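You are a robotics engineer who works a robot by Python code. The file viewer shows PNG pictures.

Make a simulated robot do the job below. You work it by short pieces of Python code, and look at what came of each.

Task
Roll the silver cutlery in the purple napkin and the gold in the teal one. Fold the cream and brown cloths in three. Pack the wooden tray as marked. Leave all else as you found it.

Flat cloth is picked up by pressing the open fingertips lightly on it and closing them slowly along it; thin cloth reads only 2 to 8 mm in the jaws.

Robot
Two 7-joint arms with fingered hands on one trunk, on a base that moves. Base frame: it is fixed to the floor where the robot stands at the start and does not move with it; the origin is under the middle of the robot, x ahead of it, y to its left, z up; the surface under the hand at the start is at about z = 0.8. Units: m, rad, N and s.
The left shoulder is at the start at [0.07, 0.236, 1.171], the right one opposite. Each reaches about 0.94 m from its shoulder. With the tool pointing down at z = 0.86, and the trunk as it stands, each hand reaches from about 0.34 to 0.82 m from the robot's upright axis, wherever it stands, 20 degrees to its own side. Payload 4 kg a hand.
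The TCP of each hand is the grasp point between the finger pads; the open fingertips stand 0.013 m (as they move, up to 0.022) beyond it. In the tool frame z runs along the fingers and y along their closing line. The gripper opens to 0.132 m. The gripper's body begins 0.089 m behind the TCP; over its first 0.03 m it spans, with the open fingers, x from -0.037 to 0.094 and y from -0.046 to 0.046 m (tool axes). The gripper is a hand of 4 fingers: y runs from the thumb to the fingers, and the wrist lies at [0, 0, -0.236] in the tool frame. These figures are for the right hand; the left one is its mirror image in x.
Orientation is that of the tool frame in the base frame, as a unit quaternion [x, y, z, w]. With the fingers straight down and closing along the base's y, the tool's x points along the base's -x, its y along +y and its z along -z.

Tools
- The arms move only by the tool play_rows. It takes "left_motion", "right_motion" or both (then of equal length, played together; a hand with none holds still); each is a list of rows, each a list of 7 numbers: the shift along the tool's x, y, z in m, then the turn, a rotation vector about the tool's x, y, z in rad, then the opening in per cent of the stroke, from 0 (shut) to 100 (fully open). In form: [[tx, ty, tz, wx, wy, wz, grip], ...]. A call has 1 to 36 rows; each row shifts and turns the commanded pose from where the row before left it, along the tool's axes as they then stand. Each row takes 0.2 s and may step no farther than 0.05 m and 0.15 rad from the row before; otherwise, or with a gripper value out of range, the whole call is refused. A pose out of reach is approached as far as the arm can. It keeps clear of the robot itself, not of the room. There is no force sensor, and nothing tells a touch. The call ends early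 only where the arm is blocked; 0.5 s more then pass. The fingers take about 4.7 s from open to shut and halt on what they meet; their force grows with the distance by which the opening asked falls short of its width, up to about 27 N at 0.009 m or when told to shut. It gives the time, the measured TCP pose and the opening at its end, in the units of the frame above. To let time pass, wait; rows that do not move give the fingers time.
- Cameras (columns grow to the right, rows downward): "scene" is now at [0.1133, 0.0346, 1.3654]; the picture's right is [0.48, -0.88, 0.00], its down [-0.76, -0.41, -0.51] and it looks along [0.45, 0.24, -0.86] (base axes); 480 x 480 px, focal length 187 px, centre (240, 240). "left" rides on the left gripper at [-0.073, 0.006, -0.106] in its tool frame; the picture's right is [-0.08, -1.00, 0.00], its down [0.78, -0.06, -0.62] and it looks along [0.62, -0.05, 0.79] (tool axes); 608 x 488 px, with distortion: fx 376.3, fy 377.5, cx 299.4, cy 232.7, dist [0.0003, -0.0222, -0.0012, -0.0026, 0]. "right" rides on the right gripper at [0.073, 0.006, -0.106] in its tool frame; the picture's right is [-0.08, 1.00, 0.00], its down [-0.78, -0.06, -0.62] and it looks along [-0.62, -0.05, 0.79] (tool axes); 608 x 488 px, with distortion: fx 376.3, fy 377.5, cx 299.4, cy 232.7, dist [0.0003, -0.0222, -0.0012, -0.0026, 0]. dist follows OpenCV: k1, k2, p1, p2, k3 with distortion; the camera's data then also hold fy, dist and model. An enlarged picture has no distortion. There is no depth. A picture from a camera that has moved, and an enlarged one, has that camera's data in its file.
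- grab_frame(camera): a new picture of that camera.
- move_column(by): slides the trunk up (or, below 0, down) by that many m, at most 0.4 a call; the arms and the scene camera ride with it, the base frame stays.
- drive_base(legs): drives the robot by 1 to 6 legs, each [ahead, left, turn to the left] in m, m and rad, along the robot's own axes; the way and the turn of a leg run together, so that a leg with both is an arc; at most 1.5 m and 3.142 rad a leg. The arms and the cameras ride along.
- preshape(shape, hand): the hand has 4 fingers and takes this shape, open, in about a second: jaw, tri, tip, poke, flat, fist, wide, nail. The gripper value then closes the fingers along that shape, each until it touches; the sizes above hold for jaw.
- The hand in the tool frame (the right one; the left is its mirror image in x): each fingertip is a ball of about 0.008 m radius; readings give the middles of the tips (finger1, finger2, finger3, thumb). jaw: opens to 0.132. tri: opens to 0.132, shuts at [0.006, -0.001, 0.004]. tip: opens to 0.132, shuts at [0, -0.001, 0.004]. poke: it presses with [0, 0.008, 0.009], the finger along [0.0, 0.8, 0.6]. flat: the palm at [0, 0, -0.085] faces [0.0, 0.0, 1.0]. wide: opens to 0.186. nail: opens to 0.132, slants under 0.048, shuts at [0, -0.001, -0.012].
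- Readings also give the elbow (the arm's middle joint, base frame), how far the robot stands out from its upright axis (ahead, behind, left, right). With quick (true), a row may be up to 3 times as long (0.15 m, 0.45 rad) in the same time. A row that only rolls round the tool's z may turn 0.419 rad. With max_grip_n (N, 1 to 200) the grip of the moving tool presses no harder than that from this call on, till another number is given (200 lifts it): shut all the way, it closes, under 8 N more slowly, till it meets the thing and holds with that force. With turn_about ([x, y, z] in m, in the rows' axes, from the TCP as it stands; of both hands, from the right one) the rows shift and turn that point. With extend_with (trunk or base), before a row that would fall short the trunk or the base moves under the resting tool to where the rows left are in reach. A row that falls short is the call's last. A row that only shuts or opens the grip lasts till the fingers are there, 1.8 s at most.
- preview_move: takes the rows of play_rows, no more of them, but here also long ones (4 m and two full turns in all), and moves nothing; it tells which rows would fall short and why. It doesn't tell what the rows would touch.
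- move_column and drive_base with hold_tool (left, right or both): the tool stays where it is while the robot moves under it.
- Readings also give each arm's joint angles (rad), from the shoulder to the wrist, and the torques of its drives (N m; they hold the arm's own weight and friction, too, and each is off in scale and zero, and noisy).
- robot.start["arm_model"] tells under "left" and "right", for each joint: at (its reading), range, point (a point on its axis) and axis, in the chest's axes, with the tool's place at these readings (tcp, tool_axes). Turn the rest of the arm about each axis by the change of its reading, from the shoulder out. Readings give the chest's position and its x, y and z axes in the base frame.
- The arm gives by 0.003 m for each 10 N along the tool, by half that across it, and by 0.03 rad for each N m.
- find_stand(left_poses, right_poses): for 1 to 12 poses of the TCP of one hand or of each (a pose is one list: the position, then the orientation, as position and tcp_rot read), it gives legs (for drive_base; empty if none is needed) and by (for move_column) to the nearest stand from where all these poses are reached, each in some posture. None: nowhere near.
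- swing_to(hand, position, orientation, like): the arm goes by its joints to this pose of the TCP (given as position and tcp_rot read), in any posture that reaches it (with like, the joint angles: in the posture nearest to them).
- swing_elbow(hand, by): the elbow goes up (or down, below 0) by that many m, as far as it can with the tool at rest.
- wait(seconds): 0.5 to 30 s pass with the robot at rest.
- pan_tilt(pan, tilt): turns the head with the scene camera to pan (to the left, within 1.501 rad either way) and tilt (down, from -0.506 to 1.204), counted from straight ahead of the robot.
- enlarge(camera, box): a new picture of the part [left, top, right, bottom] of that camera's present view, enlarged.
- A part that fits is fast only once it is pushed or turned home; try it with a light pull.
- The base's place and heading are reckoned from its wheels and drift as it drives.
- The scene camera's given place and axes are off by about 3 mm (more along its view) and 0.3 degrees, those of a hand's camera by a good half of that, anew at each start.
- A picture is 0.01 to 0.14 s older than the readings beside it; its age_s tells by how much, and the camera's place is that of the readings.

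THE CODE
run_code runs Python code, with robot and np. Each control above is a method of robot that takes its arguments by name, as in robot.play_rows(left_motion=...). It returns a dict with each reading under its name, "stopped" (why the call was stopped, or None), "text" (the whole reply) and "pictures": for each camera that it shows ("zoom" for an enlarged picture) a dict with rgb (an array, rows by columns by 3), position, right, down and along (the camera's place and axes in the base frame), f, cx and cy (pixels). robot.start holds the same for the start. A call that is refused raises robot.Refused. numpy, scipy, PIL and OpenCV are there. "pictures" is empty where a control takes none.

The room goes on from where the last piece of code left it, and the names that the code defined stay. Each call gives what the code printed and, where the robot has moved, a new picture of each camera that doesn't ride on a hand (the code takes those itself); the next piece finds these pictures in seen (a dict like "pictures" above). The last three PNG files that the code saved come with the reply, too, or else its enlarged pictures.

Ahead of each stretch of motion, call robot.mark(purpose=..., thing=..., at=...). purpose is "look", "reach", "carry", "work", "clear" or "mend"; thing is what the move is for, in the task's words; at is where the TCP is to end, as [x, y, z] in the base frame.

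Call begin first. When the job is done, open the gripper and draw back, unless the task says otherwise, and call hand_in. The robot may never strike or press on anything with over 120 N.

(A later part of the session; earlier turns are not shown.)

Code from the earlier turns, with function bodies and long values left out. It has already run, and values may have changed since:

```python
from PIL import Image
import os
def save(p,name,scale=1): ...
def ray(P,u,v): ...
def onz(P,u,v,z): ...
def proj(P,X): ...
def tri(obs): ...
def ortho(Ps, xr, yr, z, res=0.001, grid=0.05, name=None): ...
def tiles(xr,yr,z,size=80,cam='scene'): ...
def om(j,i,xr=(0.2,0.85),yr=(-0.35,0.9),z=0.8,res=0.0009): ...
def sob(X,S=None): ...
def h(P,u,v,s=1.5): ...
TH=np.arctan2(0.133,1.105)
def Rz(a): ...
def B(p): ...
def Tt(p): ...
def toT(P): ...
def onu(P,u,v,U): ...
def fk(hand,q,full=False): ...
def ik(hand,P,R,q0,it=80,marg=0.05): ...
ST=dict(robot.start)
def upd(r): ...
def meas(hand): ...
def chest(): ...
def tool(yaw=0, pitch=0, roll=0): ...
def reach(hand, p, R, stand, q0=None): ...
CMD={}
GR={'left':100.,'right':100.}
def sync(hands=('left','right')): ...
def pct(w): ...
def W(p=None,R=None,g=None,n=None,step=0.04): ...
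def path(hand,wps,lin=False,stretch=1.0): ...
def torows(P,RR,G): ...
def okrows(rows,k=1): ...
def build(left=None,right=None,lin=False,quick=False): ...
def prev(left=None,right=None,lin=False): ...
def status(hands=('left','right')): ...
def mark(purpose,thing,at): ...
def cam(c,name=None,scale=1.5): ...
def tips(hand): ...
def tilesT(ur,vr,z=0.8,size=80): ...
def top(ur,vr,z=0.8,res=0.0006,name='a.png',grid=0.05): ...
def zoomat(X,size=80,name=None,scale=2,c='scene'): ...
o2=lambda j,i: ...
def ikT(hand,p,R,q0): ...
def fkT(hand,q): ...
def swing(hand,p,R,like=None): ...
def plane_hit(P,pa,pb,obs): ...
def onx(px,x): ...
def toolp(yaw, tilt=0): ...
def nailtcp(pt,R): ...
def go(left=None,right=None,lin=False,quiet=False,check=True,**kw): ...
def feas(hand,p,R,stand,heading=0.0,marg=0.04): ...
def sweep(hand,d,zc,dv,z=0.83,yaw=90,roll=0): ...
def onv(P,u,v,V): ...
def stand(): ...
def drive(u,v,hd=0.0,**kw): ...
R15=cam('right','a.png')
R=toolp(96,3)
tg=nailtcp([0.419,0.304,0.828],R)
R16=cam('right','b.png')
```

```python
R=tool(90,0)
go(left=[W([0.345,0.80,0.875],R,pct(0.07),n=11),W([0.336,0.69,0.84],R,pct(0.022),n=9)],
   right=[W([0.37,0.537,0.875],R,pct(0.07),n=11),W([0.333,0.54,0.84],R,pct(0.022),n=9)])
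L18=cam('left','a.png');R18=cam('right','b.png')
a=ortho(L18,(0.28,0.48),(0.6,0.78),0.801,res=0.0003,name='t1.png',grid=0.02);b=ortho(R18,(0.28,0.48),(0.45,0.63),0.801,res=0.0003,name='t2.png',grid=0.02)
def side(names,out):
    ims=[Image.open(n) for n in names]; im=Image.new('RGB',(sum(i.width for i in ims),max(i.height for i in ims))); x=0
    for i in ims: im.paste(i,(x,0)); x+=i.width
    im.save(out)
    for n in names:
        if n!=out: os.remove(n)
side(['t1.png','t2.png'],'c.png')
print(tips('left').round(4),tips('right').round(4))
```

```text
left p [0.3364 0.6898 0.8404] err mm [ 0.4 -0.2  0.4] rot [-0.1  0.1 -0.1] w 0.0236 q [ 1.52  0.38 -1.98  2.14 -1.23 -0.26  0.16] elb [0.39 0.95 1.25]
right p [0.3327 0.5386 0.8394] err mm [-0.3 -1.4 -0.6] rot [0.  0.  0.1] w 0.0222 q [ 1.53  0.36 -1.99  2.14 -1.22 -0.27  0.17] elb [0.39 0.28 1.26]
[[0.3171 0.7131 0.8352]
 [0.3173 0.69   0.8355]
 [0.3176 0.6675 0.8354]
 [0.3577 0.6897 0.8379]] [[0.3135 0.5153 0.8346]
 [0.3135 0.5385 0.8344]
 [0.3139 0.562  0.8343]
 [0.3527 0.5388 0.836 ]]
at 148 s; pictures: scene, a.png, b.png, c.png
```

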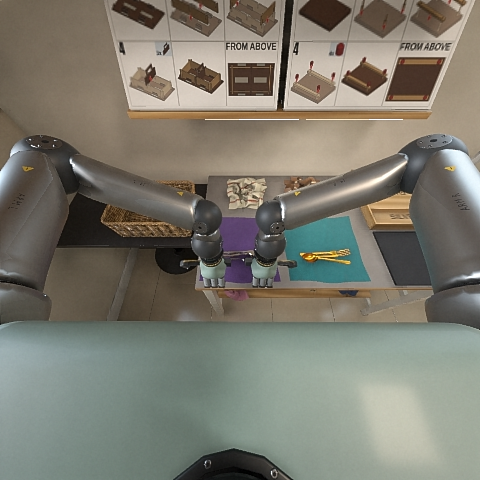

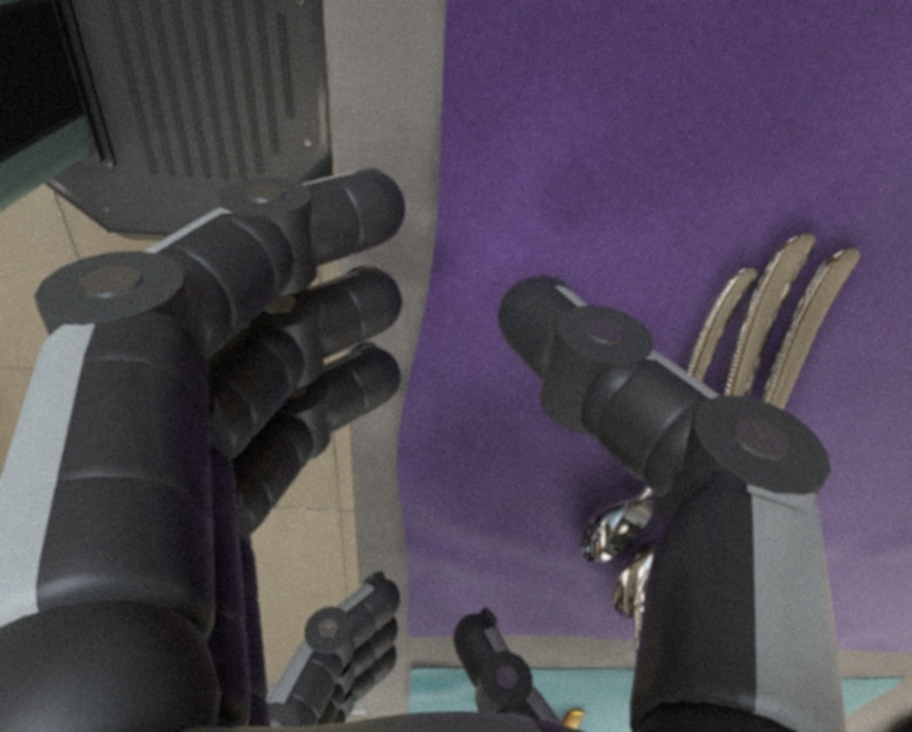

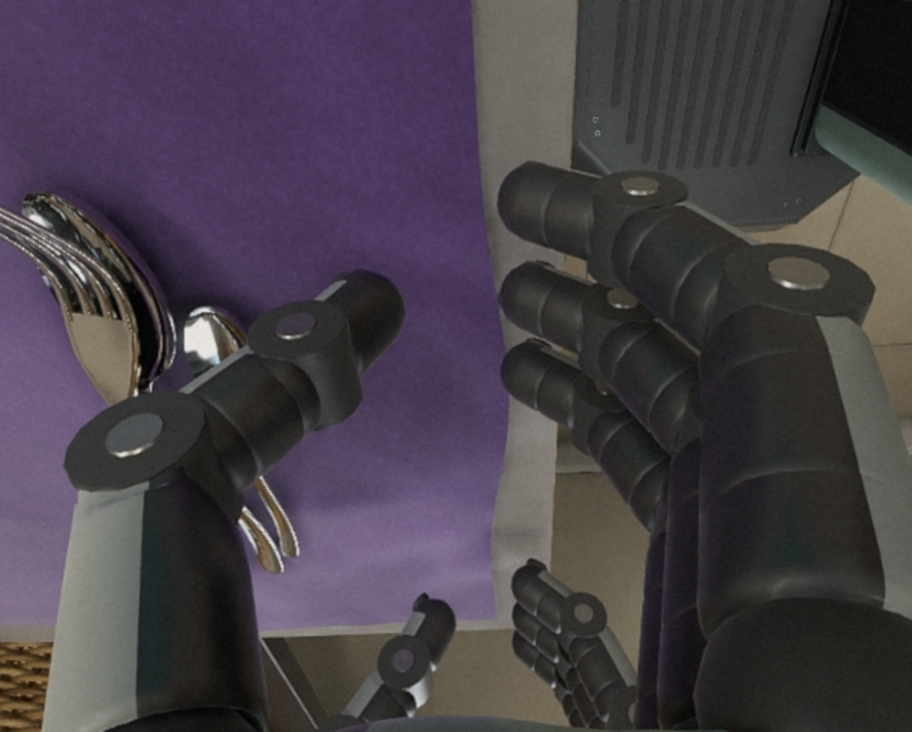

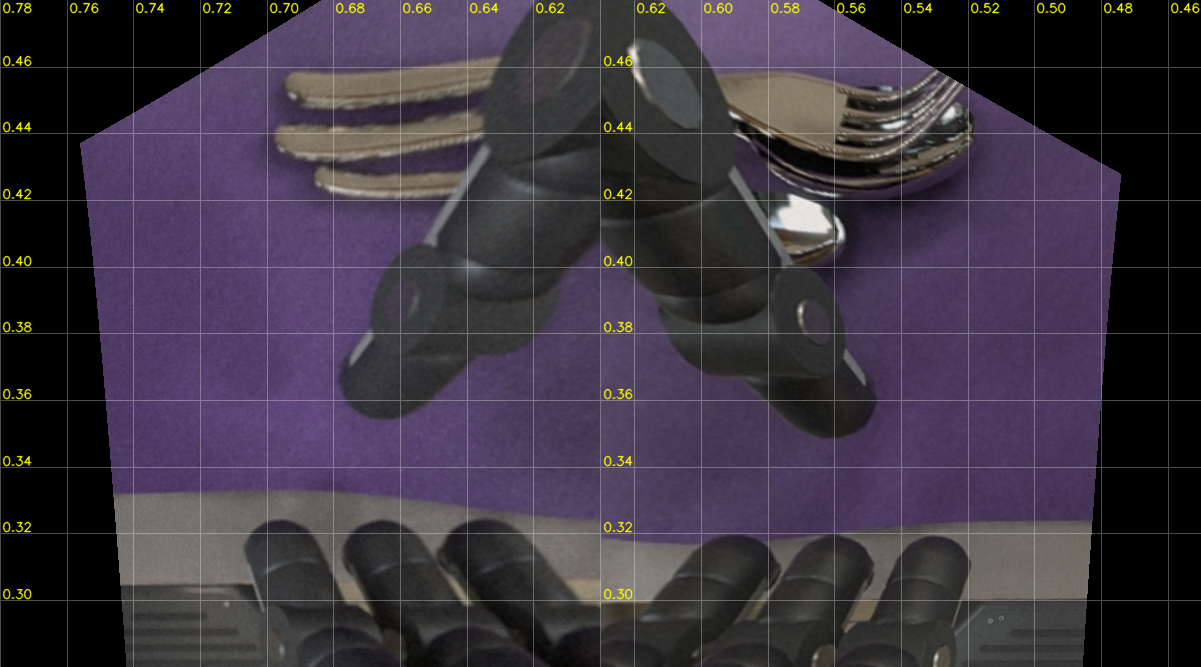

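```python
def err(hd): return (meas(hd)[0]-CMD[hd][0])*1000
def LR(name='a.png',box=None,scale=1.0):
    out={}
    for c in('left','right'):
        P=cam(c) if box is None else toT(robot.enlarge(camera=c,box=box)['pictures']['zoom'])
        save(P,'t_'+c+'.png',scale); out[c]=P
    side(['t_left.png','t_right.png'],name); return out
go(left=[W([0.342,0.69,0.822],n=2),W([0.342,0.69,0.8145],n=3)],right=[W([0.333,0.541,0.821],n=2),W([0.333,0.541,0.8135],n=3)])
print(tips('left').round(4),tips('right').round(4)); print(ST['left_joint torques'],ST['right_joint torques'])
LR('a.png',[180,80,420,300],1.2);
```

```text
left p [0.3425 0.6899 0.8162] err mm [ 0.5 -0.1  1.7] rot [-0.1 -0.1  0. ] w 0.0218 q [ 1.47  0.37 -2.    2.07 -1.2  -0.3   0.1 ] elb [0.39 0.95 1.24]
right p [0.3327 0.5404 0.8135] err mm [-0.3 -0.6 -0. ] rot [0.  0.  0.1] w 0.0222 q [ 1.48  0.35 -2.02  2.09 -1.19 -0.31  0.12] elb [0.39 0.29 1.24]
[[0.3231 0.7132 0.8109]
 [0.3234 0.6901 0.8113]
 [0.3237 0.6676 0.8111]
 [0.3628 0.6897 0.8129]] [[0.3134 0.5171 0.8087]
 [0.3135 0.5403 0.8085]
 [0.3138 0.5638 0.8084]
 [0.3527 0.5407 0.8101]]
[15.41, -0.96, 4.77, 1.1, -0.06, -0.02, 0.03] [16.84, -1.9, 6.06, 2.21, -0.06, -0.02, 0.02]
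at 150 s; pictures: scene, a.png
```

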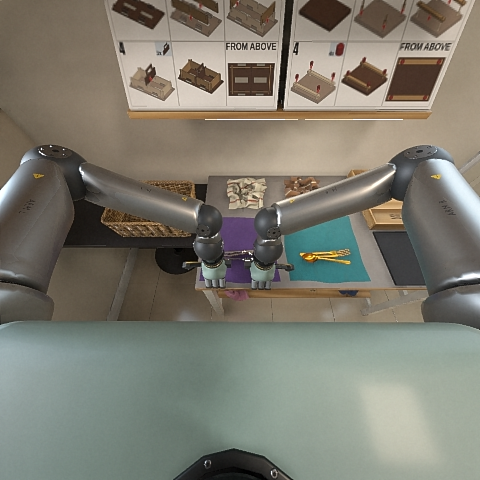

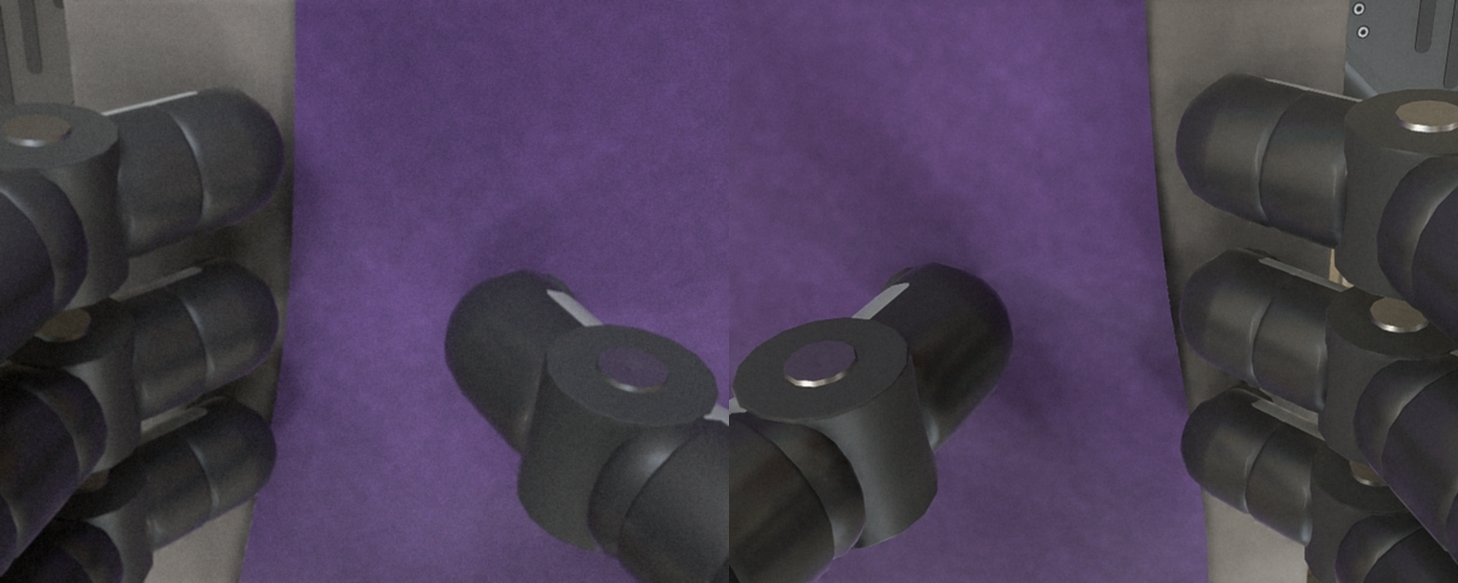

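```python
mark('work','purple napkin',[0.46,0.615,0.83])
go(left=[W([0.342,0.69,0.8152],g=0,n=6),W(n=4)],right=[W([0.333,0.541,0.8135],g=0,n=6),W(n=4)],max_grip_n=200)
print(tips('left').round(4),tips('right').round(4))
LR('a.png',[180,80,420,300],1.2);
```

```text
left p [0.344  0.6896 0.8176] err mm [ 2.  -0.4  2.4] rot [-0.1 -0.1  0. ] w 0.0 q [ 1.48  0.37 -2.    2.07 -1.2  -0.3   0.1 ] elb [0.39 0.95 1.24]
right p [0.3344 0.5409 0.8146] err mm [ 1.4 -0.1  1.1] rot [-0.  -0.2  0.1] w 0.0 q [ 1.48  0.35 -2.02  2.09 -1.19 -0.31  0.12] elb [0.39 0.29 1.24]
[[0.356  0.7128 0.8194]
 [0.3336 0.6895 0.8108]
 [0.355  0.6666 0.8188]
 [0.3437 0.6896 0.8153]] [[0.3453 0.5176 0.8173]
 [0.3242 0.5408 0.8088]
 [0.3462 0.5639 0.8164]
 [0.3339 0.5404 0.8125]]
at 154 s; pictures: scene, a.png
```

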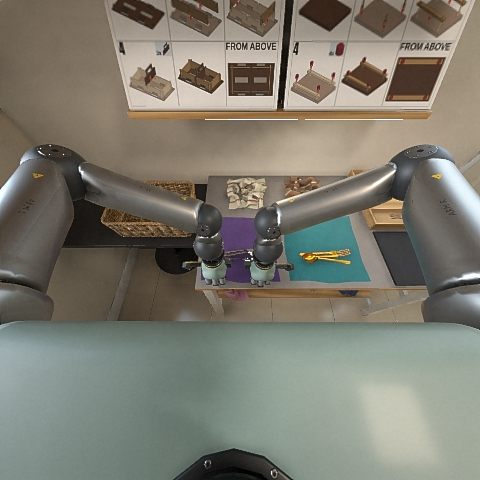

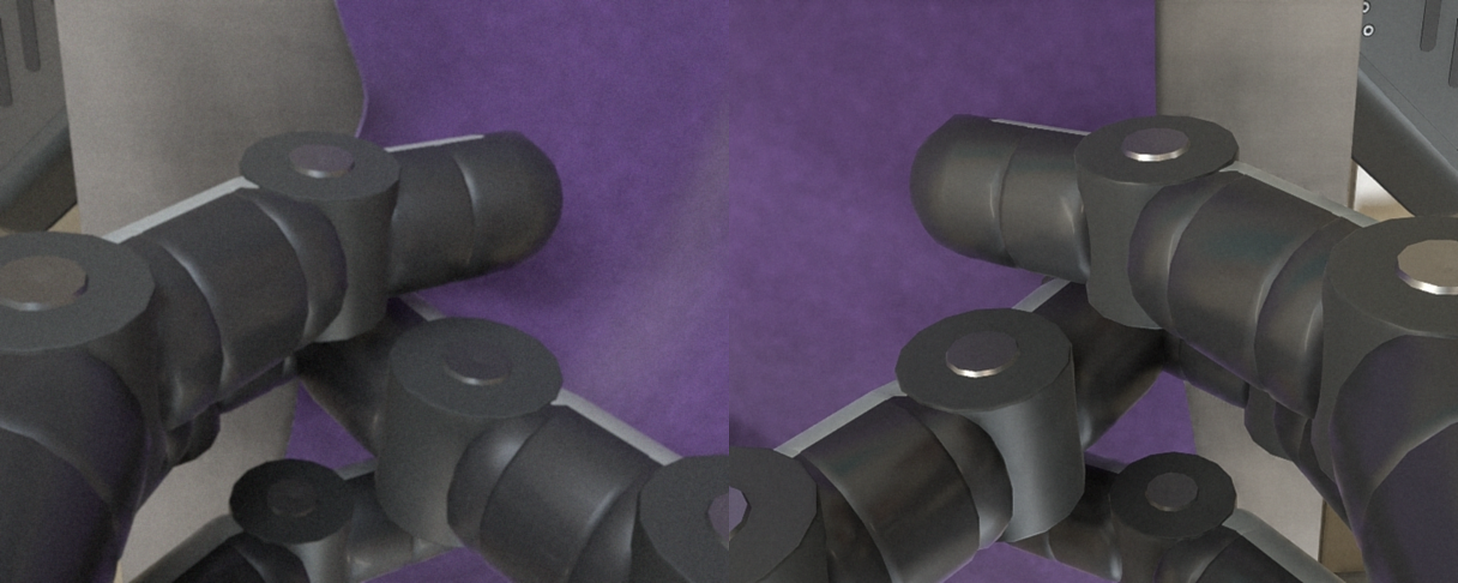

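```python
go(left=[W([0.348,0.69,0.832],n=3)],right=[W([0.339,0.541,0.830],n=3)])
print(ST['left_fingertips'],ST['right_fingertips'])
LR('a.png',None,1.2);
```

```text
left p [0.3482 0.69   0.8322] err mm [0.2 0.  0.2] rot [-0.1  0.1  0. ] w 0.0 q [ 1.5   0.38 -1.98  2.09 -1.22 -0.27  0.1 ] elb [0.39 0.95 1.25]
right p [0.3383 0.5407 0.8295] err mm [-0.7 -0.3 -0.5] rot [0.  0.  0.1] w 0.0 q [ 1.52  0.35 -2.01  2.1  -1.19 -0.28  0.13] elb [0.39 0.29 1.25]
[[-0.0231, 0.003, 0.0049], [0.0, 0.0089, 0.0074], [0.0233, 0.0033, 0.0048], [-0.0004, -0.0037, 0.0034]] [[0.0223, 0.0027, 0.0037], [0.0001, 0.0098, 0.0071], [-0.0232, 0.0035, 0.0054], [-0.0004, -0.0053, 0.0042]]
at 156 s; pictures: scene, a.png
```

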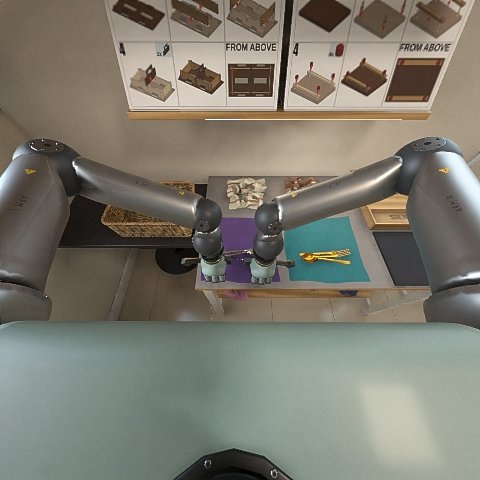

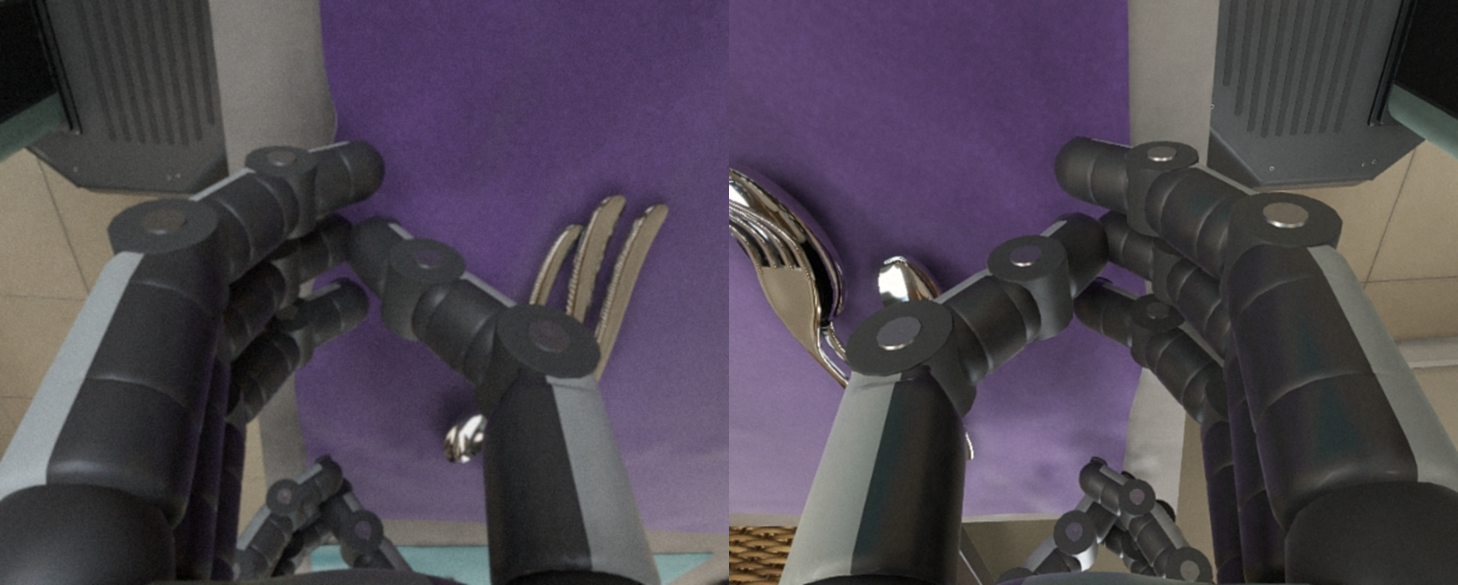

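```python
R=tool(90,-1)
mark('mend','purple napkin',[0.36,0.615,0.816])
go(left=[W([0.365,0.69,0.828],R,pct(0.034),n=6),W([0.365,0.69,0.8155],n=3)],right=[W([0.353,0.541,0.826],R,pct(0.034),n=6),W([0.353,0.541,0.8135],n=3)])
print(tips('left').round(4),tips('right').round(4))
LR('a.png',[160,80,440,300],1.2);
go(left=[W(g=pct(0.012),n=7)],right=[W(g=pct(0.012),n=7)])
print(tips('left').round(4),tips('right').round(4))
LR('b.png',[160,80,440,300],1.2);
```

```text
left p [0.3655 0.6895 0.8166] err mm [ 0.5 -0.5  1.1] rot [-0.1 -0.  -0.1] w 0.0344 q [ 1.48  0.38 -1.98  1.99 -1.19 -0.25  0.01] elb [0.39 0.95 1.24]
right p [0.3527 0.5403 0.8134] err mm [-0.3 -0.7 -0.1] rot [-0.   0.1 -0.1] w 0.034 q [ 1.49  0.35 -2.02  2.02 -1.16 -0.26  0.06] elb [0.39 0.28 1.24]
[[0.3397 0.7123 0.812 ]
 [0.3409 0.6891 0.8109]
 [0.3399 0.6669 0.8122]
 [0.3924 0.6893 0.8121]] [[0.3271 0.5169 0.809 ]
 [0.3279 0.5403 0.8088]
 [0.3276 0.5628 0.8085]
 [0.3787 0.5403 0.8089]]
left p [0.3648 0.6897 0.8162] err mm [-0.2 -0.3  0.7] rot [-0.1  0.1 -0.1] w 0.0128 q [ 1.48  0.38 -1.98  1.99 -1.19 -0.24  0.01] elb [0.39 0.95 1.24]
right p [0.3526 0.5402 0.813 ] err mm [-0.4 -0.8 -0.5] rot [-0.   0.1 -0.1] w 0.0098 q [ 1.49  0.35 -2.02  2.02 -1.16 -0.26  0.06] elb [0.39 0.28 1.24]
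[[0.3509 0.7129 0.8114]
 [0.3515 0.6896 0.8125]
 [0.3502 0.6676 0.8113]
 [0.3791 0.6897 0.813 ]] [[0.3397 0.5178 0.8086]
 [0.3387 0.5408 0.8079]
 [0.3394 0.5632 0.8082]
 [0.3631 0.54   0.8095]]
at 161 s; pictures: scene, a.png, b.png
```

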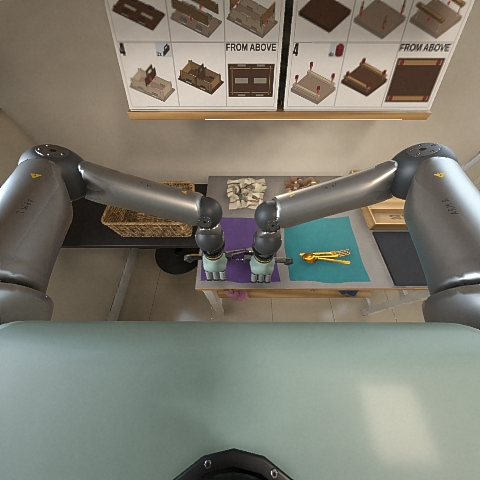

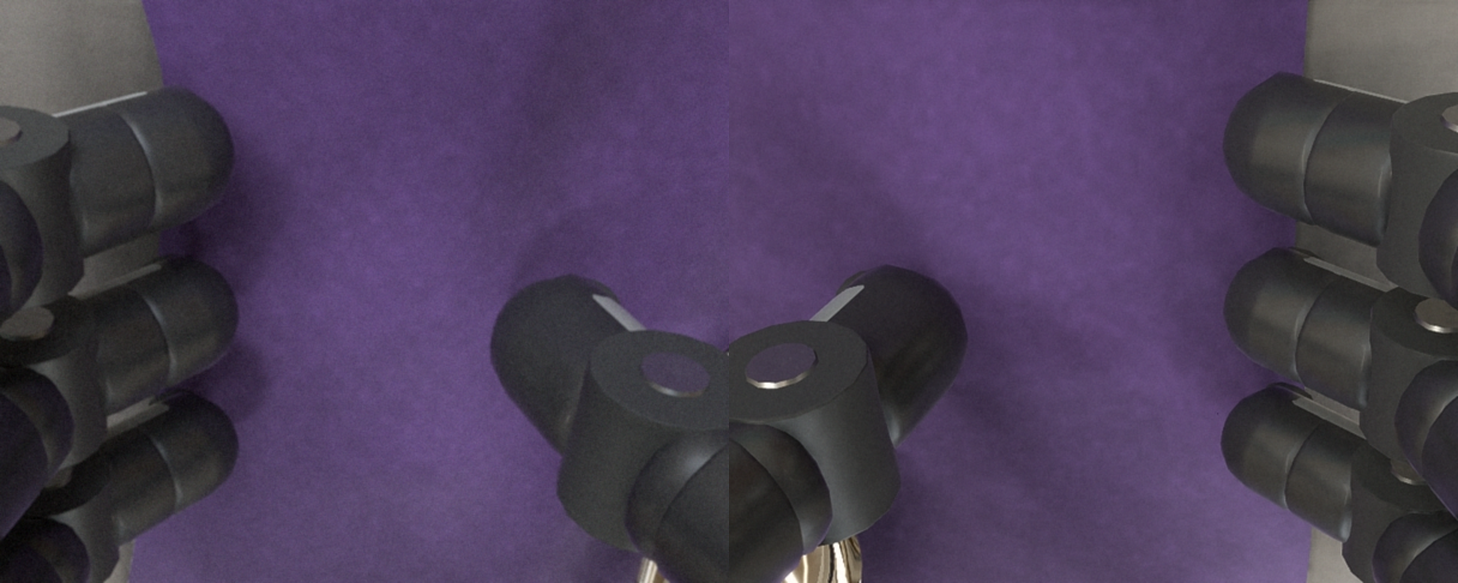

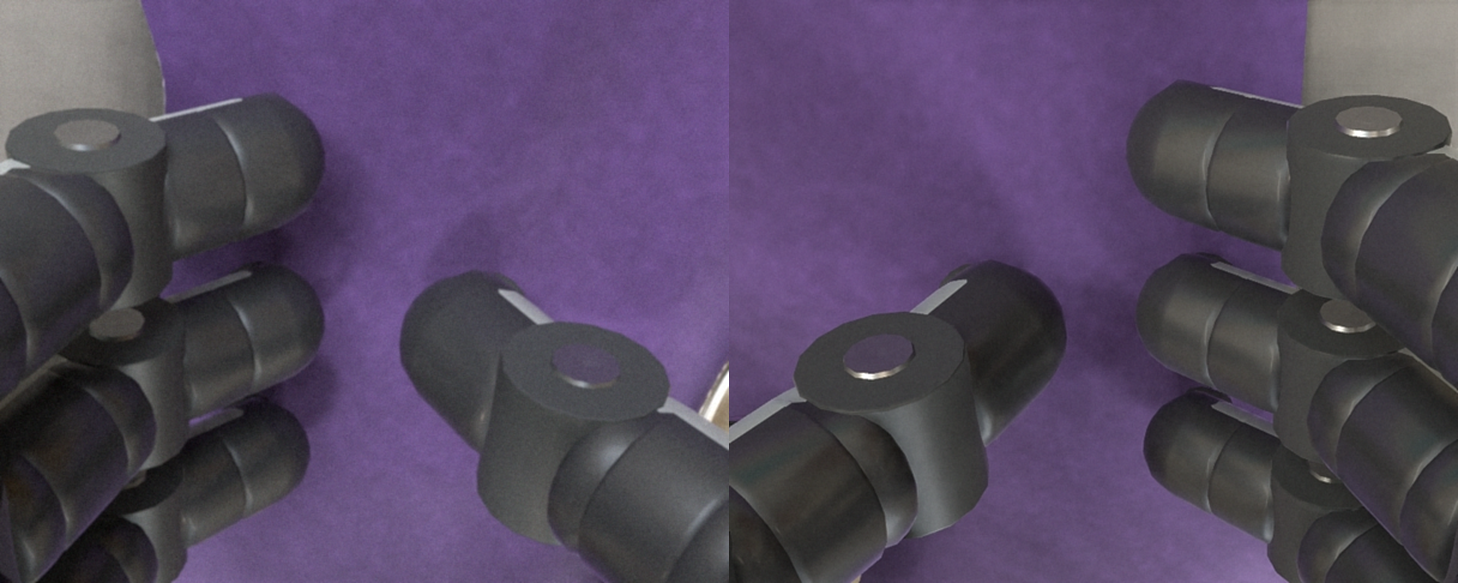

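```python
zoomat(meas('right')[0]+[0,0.01,0],110,'a.png',1.6,c='left');
zoomat(meas('left')[0]+[0,-0.01,0],110,'b.png',1.6,c='right');
print(ST['left_joint torques'],ST['right_joint torques'])
```

```text
[16.96, -1.28, 5.71, 0.58, -0.08, -0.25, 0.01] [16.89, -1.58, 6.12, 2.1, -0.02, 0.0, 0.03]
at 161 s; pictures: a.png, b.png
```

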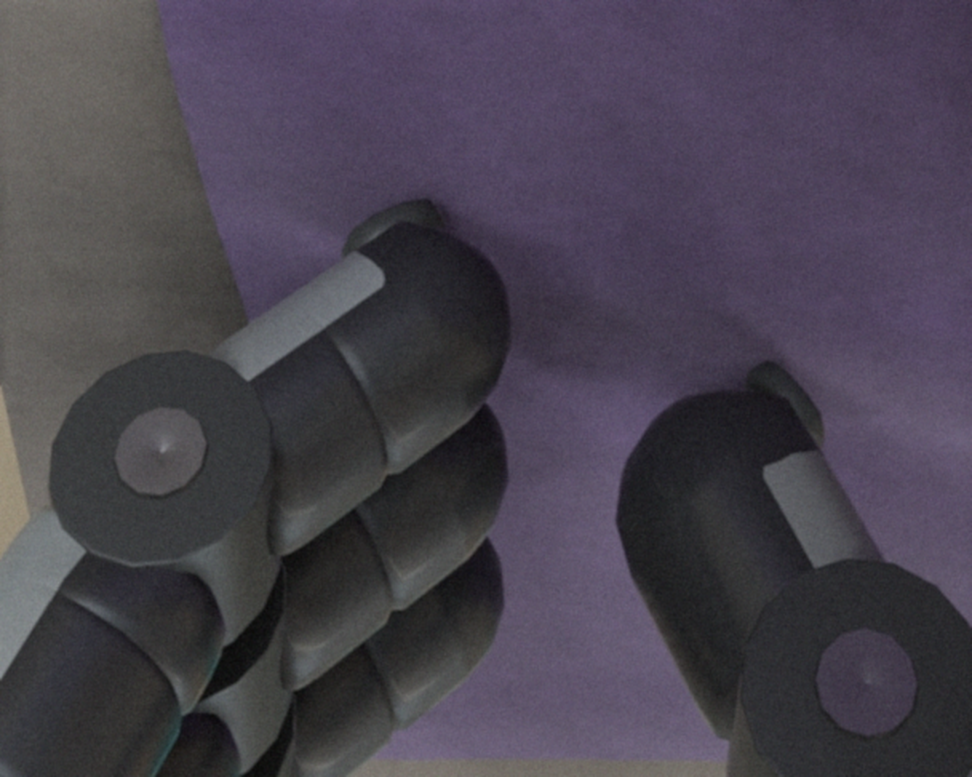

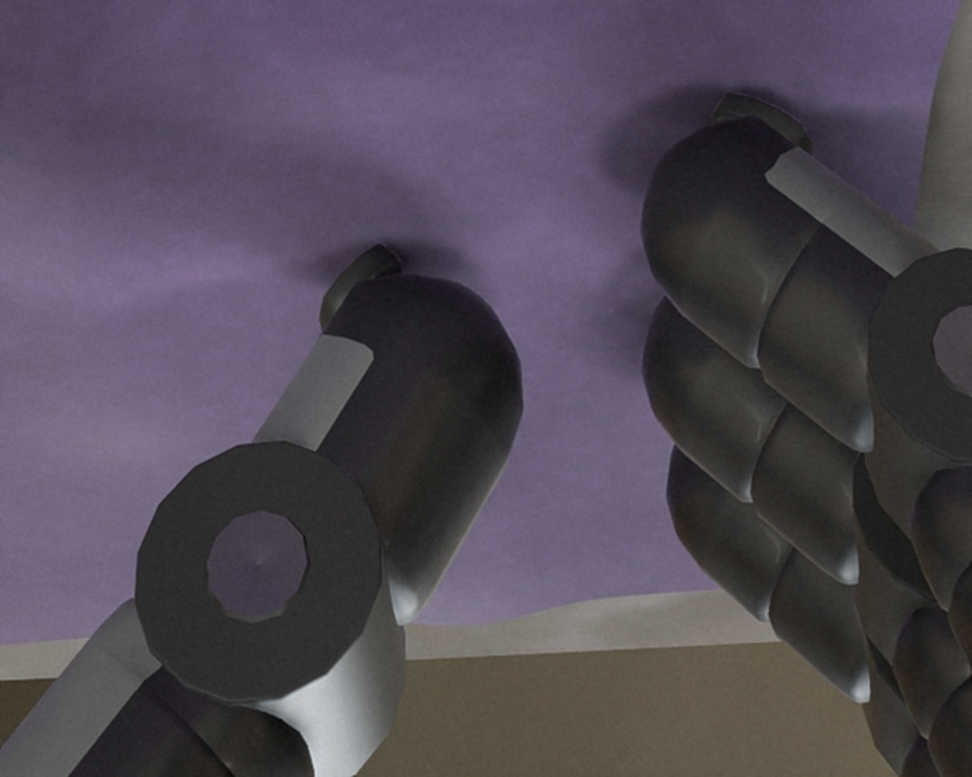

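```python
go(left=[W([0.367,0.69,0.819],n=1),W(g=pct(0.038),n=5),W([0.367,0.69,0.8128],n=2)],right=[W([0.355,0.541,0.817],n=1),W(g=pct(0.038),n=5),W([0.355,0.541,0.8108],n=2)])
print(tips('left').round(4),tips('right').round(4))
go(left=[W(g=pct(0.012),n=8)],right=[W(g=pct(0.012),n=8)])
print(tips('left').round(4),tips('right').round(4))
LR('b.png',[160,80,440,300],1.2);
zoomat(meas('left')[0]+[0,-0.01,0],130,'a.png',1.4,c='right');
```

```text
left p [0.3678 0.6897 0.8158] err mm [ 0.8 -0.3  3. ] rot [-0.1 -0.2  0. ] w 0.0385 q [ 1.47  0.38 -1.98  1.98 -1.19 -0.25  0.  ] elb [0.39 0.95 1.24]
right p [0.3547 0.5405 0.8131] err mm [-0.3 -0.5  2.3] rot [ 0.  -0.2 -0.2] w 0.0376 q [ 1.49  0.35 -2.02  2.01 -1.16 -0.26  0.05] elb [0.39 0.28 1.24]
[[0.3409 0.7134 0.8115]
 [0.3406 0.6901 0.8116]
 [0.3403 0.6666 0.8111]
 [0.3958 0.6901 0.8117]] [[0.3276 0.5169 0.8085]
 [0.3274 0.5406 0.8086]
 [0.3272 0.5631 0.8086]
 [0.3832 0.5408 0.8099]]
left p [0.367  0.6897 0.8145] err mm [ 0.  -0.3  1.7] rot [-0.1  0.1 -0.1] w 0.0118 q [ 1.47  0.38 -1.98  1.98 -1.18 -0.24  0.  ] elb [0.39 0.95 1.24]
right p [0.3546 0.5408 0.8121] err mm [-0.4 -0.2  1.3] rot [-0.   0.1 -0.1] w 0.0112 q [ 1.48  0.35 -2.02  2.01 -1.16 -0.26  0.04] elb [0.39 0.28 1.24]
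[[0.3575 0.7121 0.8109]
 [0.3539 0.6891 0.8107]
 [0.356  0.6667 0.8101]
 [0.3768 0.6898 0.8131]] [[0.3423 0.5181 0.8077]
 [0.3421 0.5408 0.8085]
 [0.3427 0.5633 0.8084]
 [0.3661 0.5411 0.8098]]
at 168 s; pictures: scene, b.png, a.png
```

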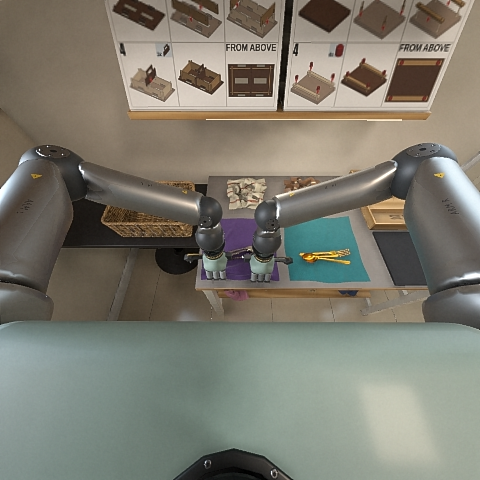

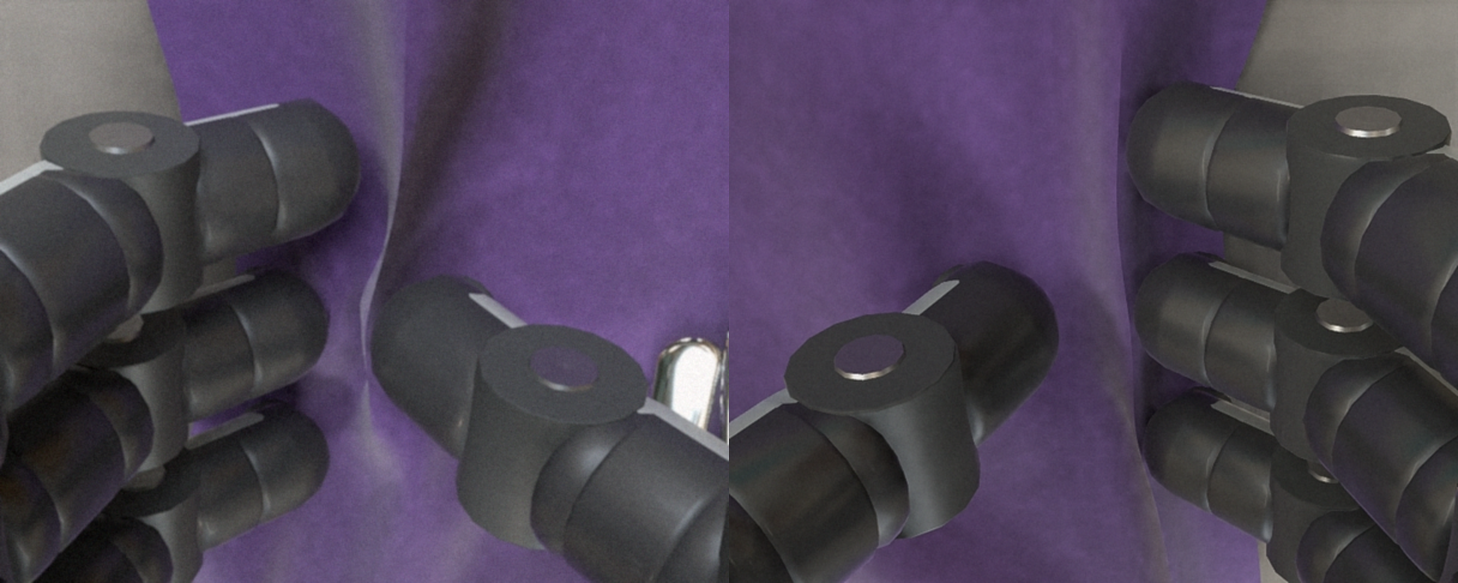

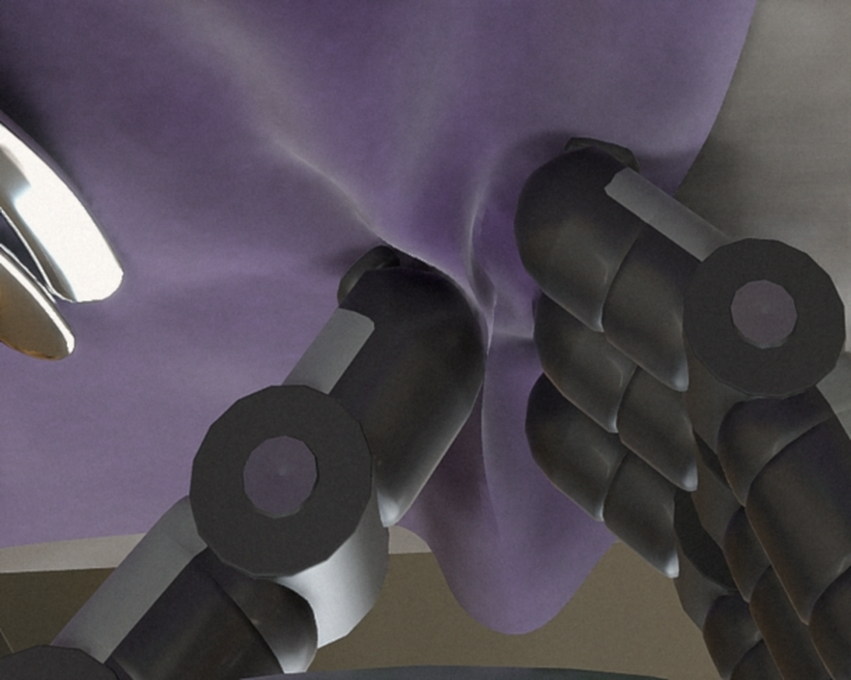

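```python
go(left=[W([0.367,0.69,0.8122],g=0,n=4),W(n=3)],right=[W([0.355,0.541,0.8100],g=0,n=4),W(n=3)],max_grip_n=15)
print(ST['left_fingertips'],ST['right_fingertips'])
LR('b.png',[160,80,440,300],1.2);
mark('work','purple napkin',[0.46,0.615,0.83])
go(left=[W([0.375,0.69,0.84],tool(90,-5),n=4)],right=[W([0.366,0.541,0.838],tool(90,-5),n=4)])
LR('a.png',None,1.2);
zoomat([0.41,0.615,0.82],130,'c.png');
```

```text
left p [0.3666 0.6896 0.8155] err mm [-0.4 -0.4  3.3] rot [-0.1  0.3 -0.1] w 0.0 q [ 1.47  0.38 -1.98  1.98 -1.19 -0.24  0.  ] elb [0.39 0.95 1.24]
right p [0.3546 0.5409 0.8121] err mm [-0.4 -0.1  2.1] rot [-0.   0.1 -0.1] w 0.0014 q [ 1.48  0.35 -2.02  2.   -1.16 -0.25  0.04] elb [0.39 0.28 1.24]
[[-0.0231, 0.001, 0.0026], [-0.0006, 0.0119, 0.0043], [0.0225, 0.0005, 0.0017], [0.0005, -0.0004, -0.0015]] [[0.0232, 0.0019, 0.002], [0.0005, 0.0099, 0.0048], [-0.0229, 0.0016, 0.0017], [0.0003, -0.0009, -0.0017]]
left p [0.3745 0.6897 0.8407] err mm [-0.5 -0.3  0.7] rot [-0.1 -0.  -0.1] w 0.0 q [ 1.53  0.39 -1.96  1.96 -1.21 -0.1  -0.02] elb [0.39 0.95 1.26]
right p [0.3655 0.5405 0.8375] err mm [-0.5 -0.5 -0.5] rot [-0.  -0.1 -0.1] w 0.0 q [ 1.53  0.37 -1.97  1.98 -1.2  -0.11  0.01] elb [0.39 0.28 1.26]
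at 172 s; pictures: scene, b.png, a.png, c.png
```

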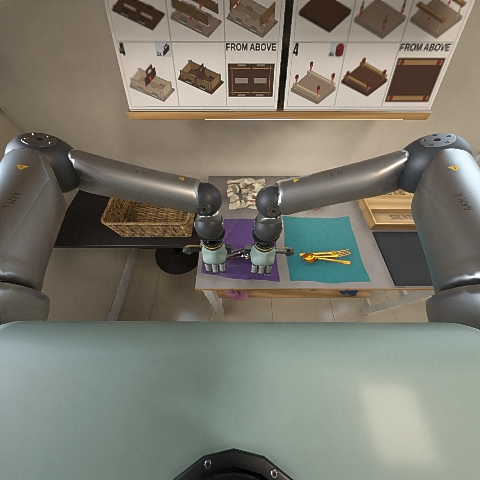

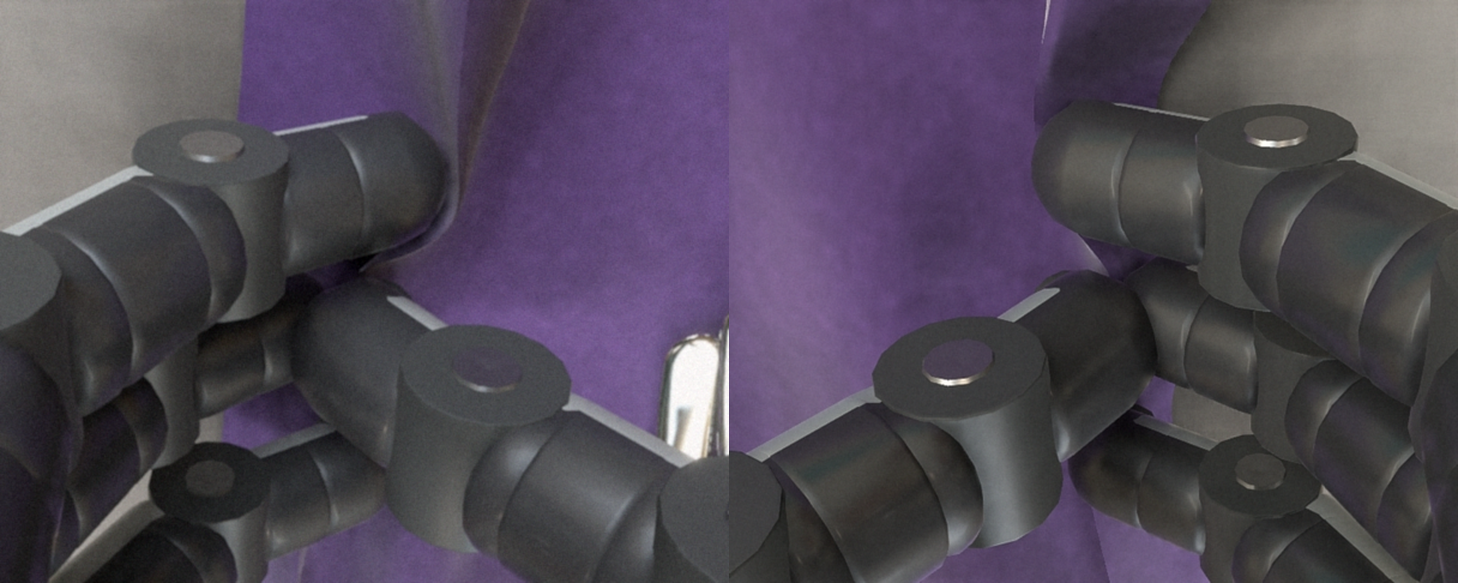

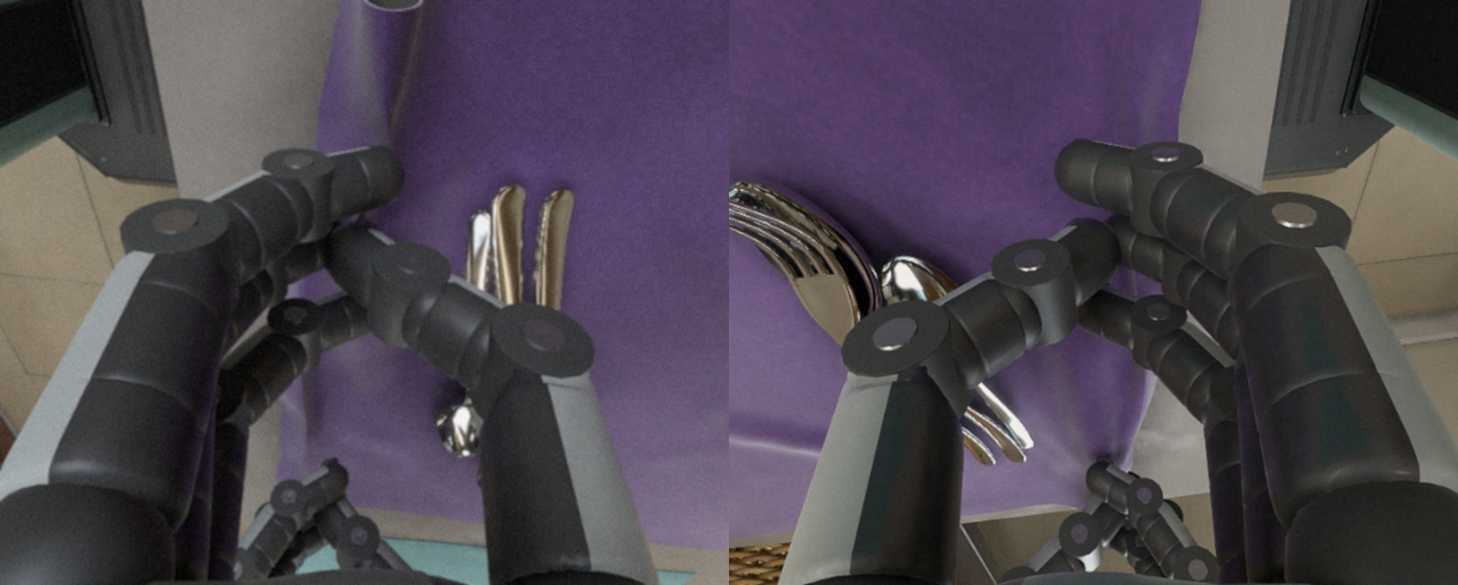

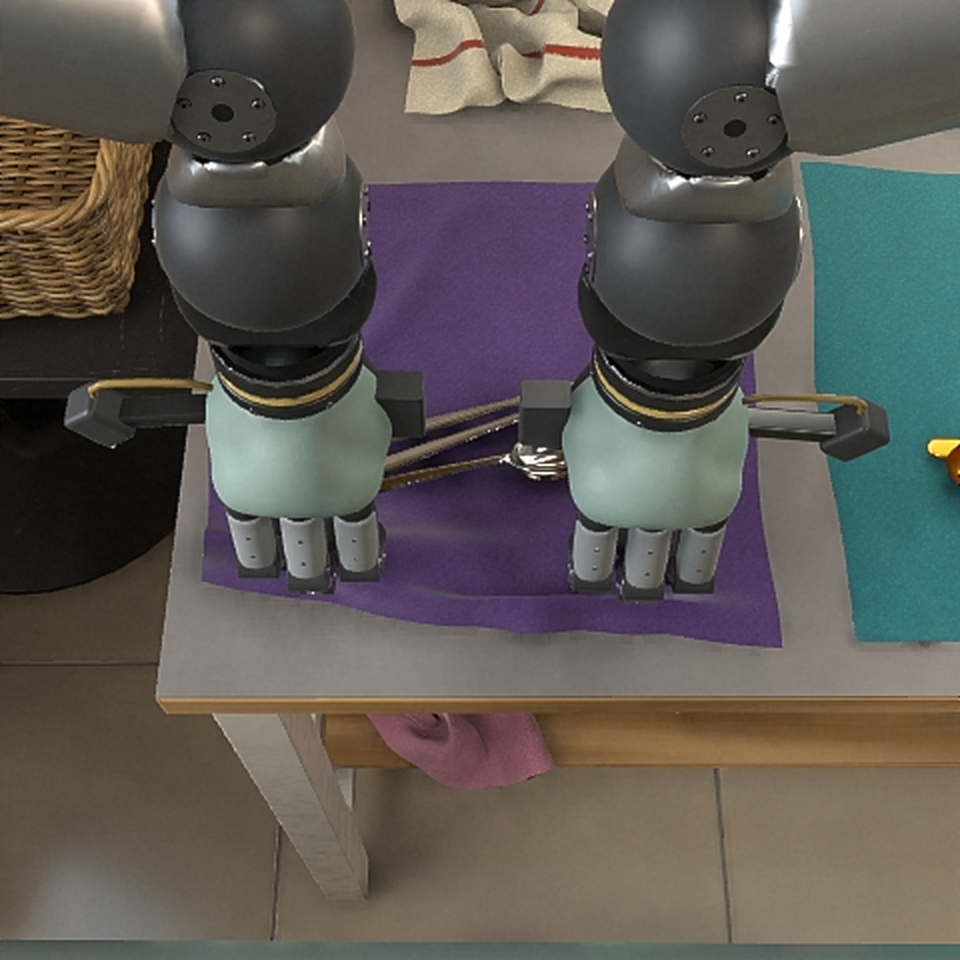

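```python
zoomat(meas('right')[0]+[0,0.0,-0.015],170,'a.png',1.6,c='left');
zoomat(meas('left')[0]+[0,-0.0,-0.015],170,'b.png',1.6,c='right');
print(ST['left_fingertips'],ST['right_fingertips'])
LR('c.png',[160,0,440,260],1.2);
```

```text
[[-0.023, -0.0024, 0.0017], [-0.0001, 0.011, 0.006], [0.0231, -0.0011, 0.0017], [0.0002, 0.0012, -0.0003]] [[0.0227, 0.0018, 0.0026], [-0.0003, 0.0114, 0.0059], [-0.0228, -0.0001, 0.0027], [0.0005, -0.0005, -0.0006]]
at 172 s; pictures: a.png, b.png, c.png
```

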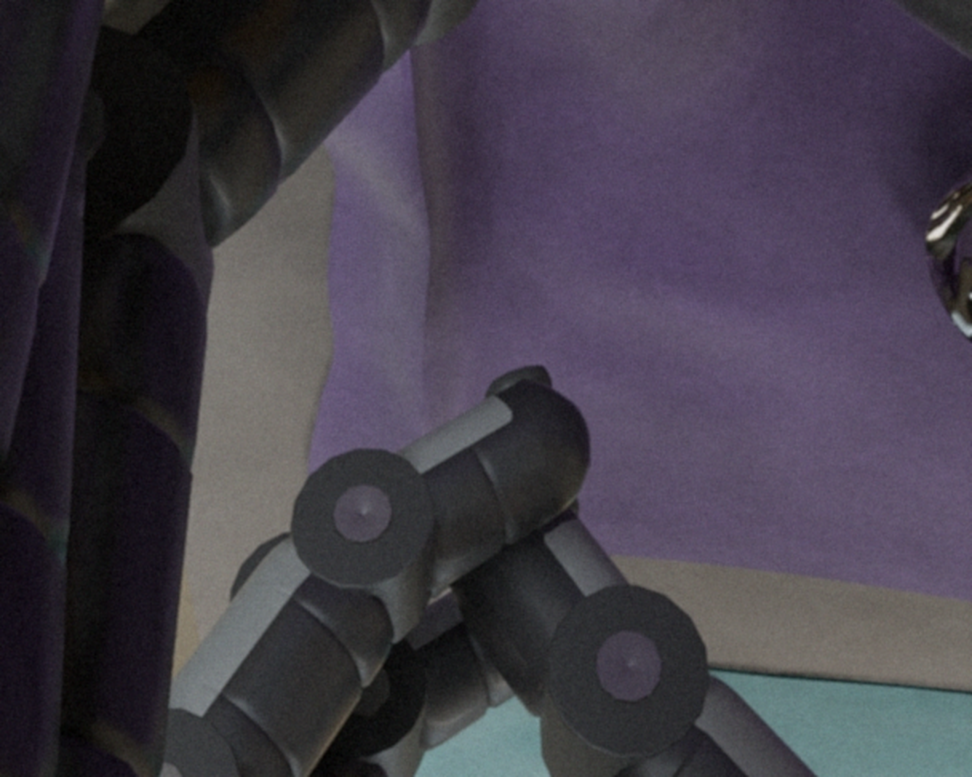

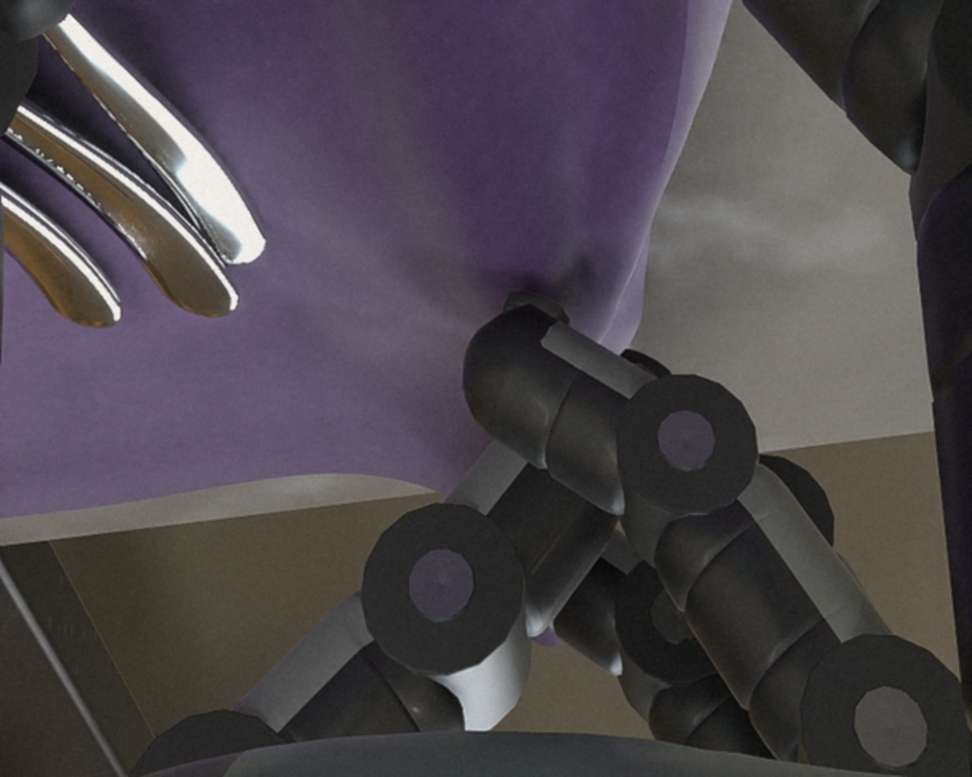

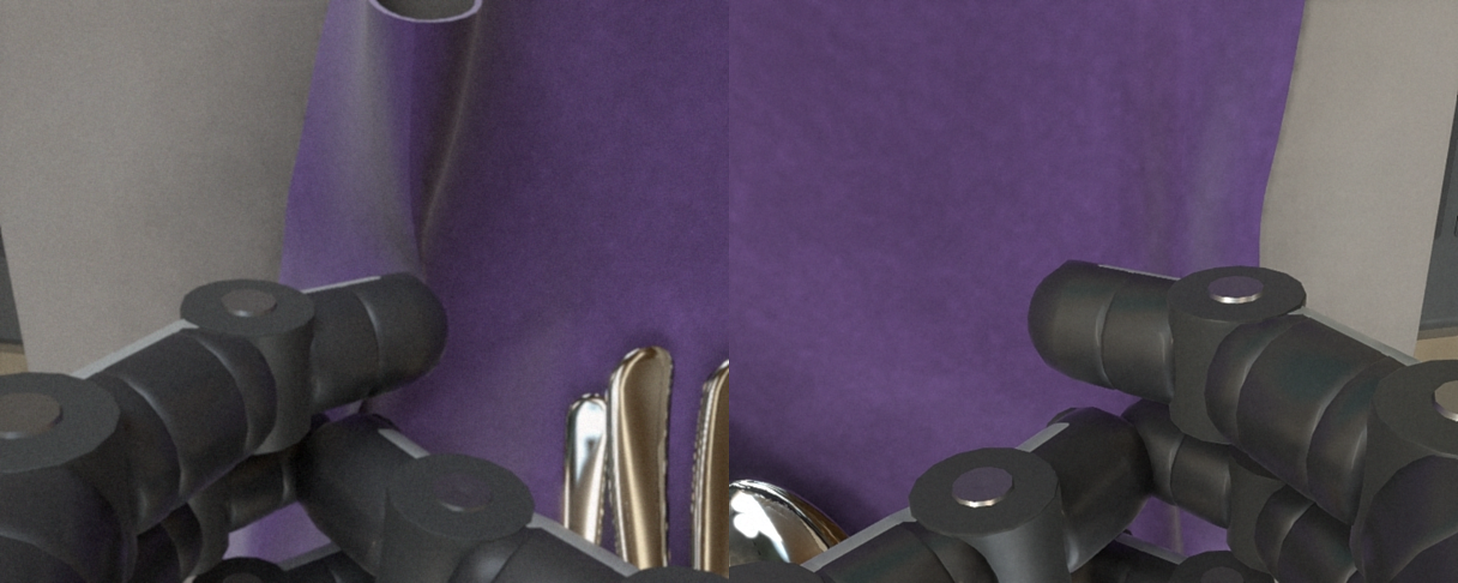

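```python
def orthoLR(ur,vl,vr_,z=0.801,res=0.0003,name='c.png'):
    L=cam('left');R_=cam('right')
    ortho(L,ur,vl,z,res=res,name='t1.png',grid=0.02);ortho(R_,ur,vr_,z,res=res,name='t2.png',grid=0.02); side(['t1.png','t2.png'],name); return L,R_
orthoLR((0.28,0.48),(0.6,0.80),(0.44,0.64));
```

```text
at 172 s; pictures: c.png
```

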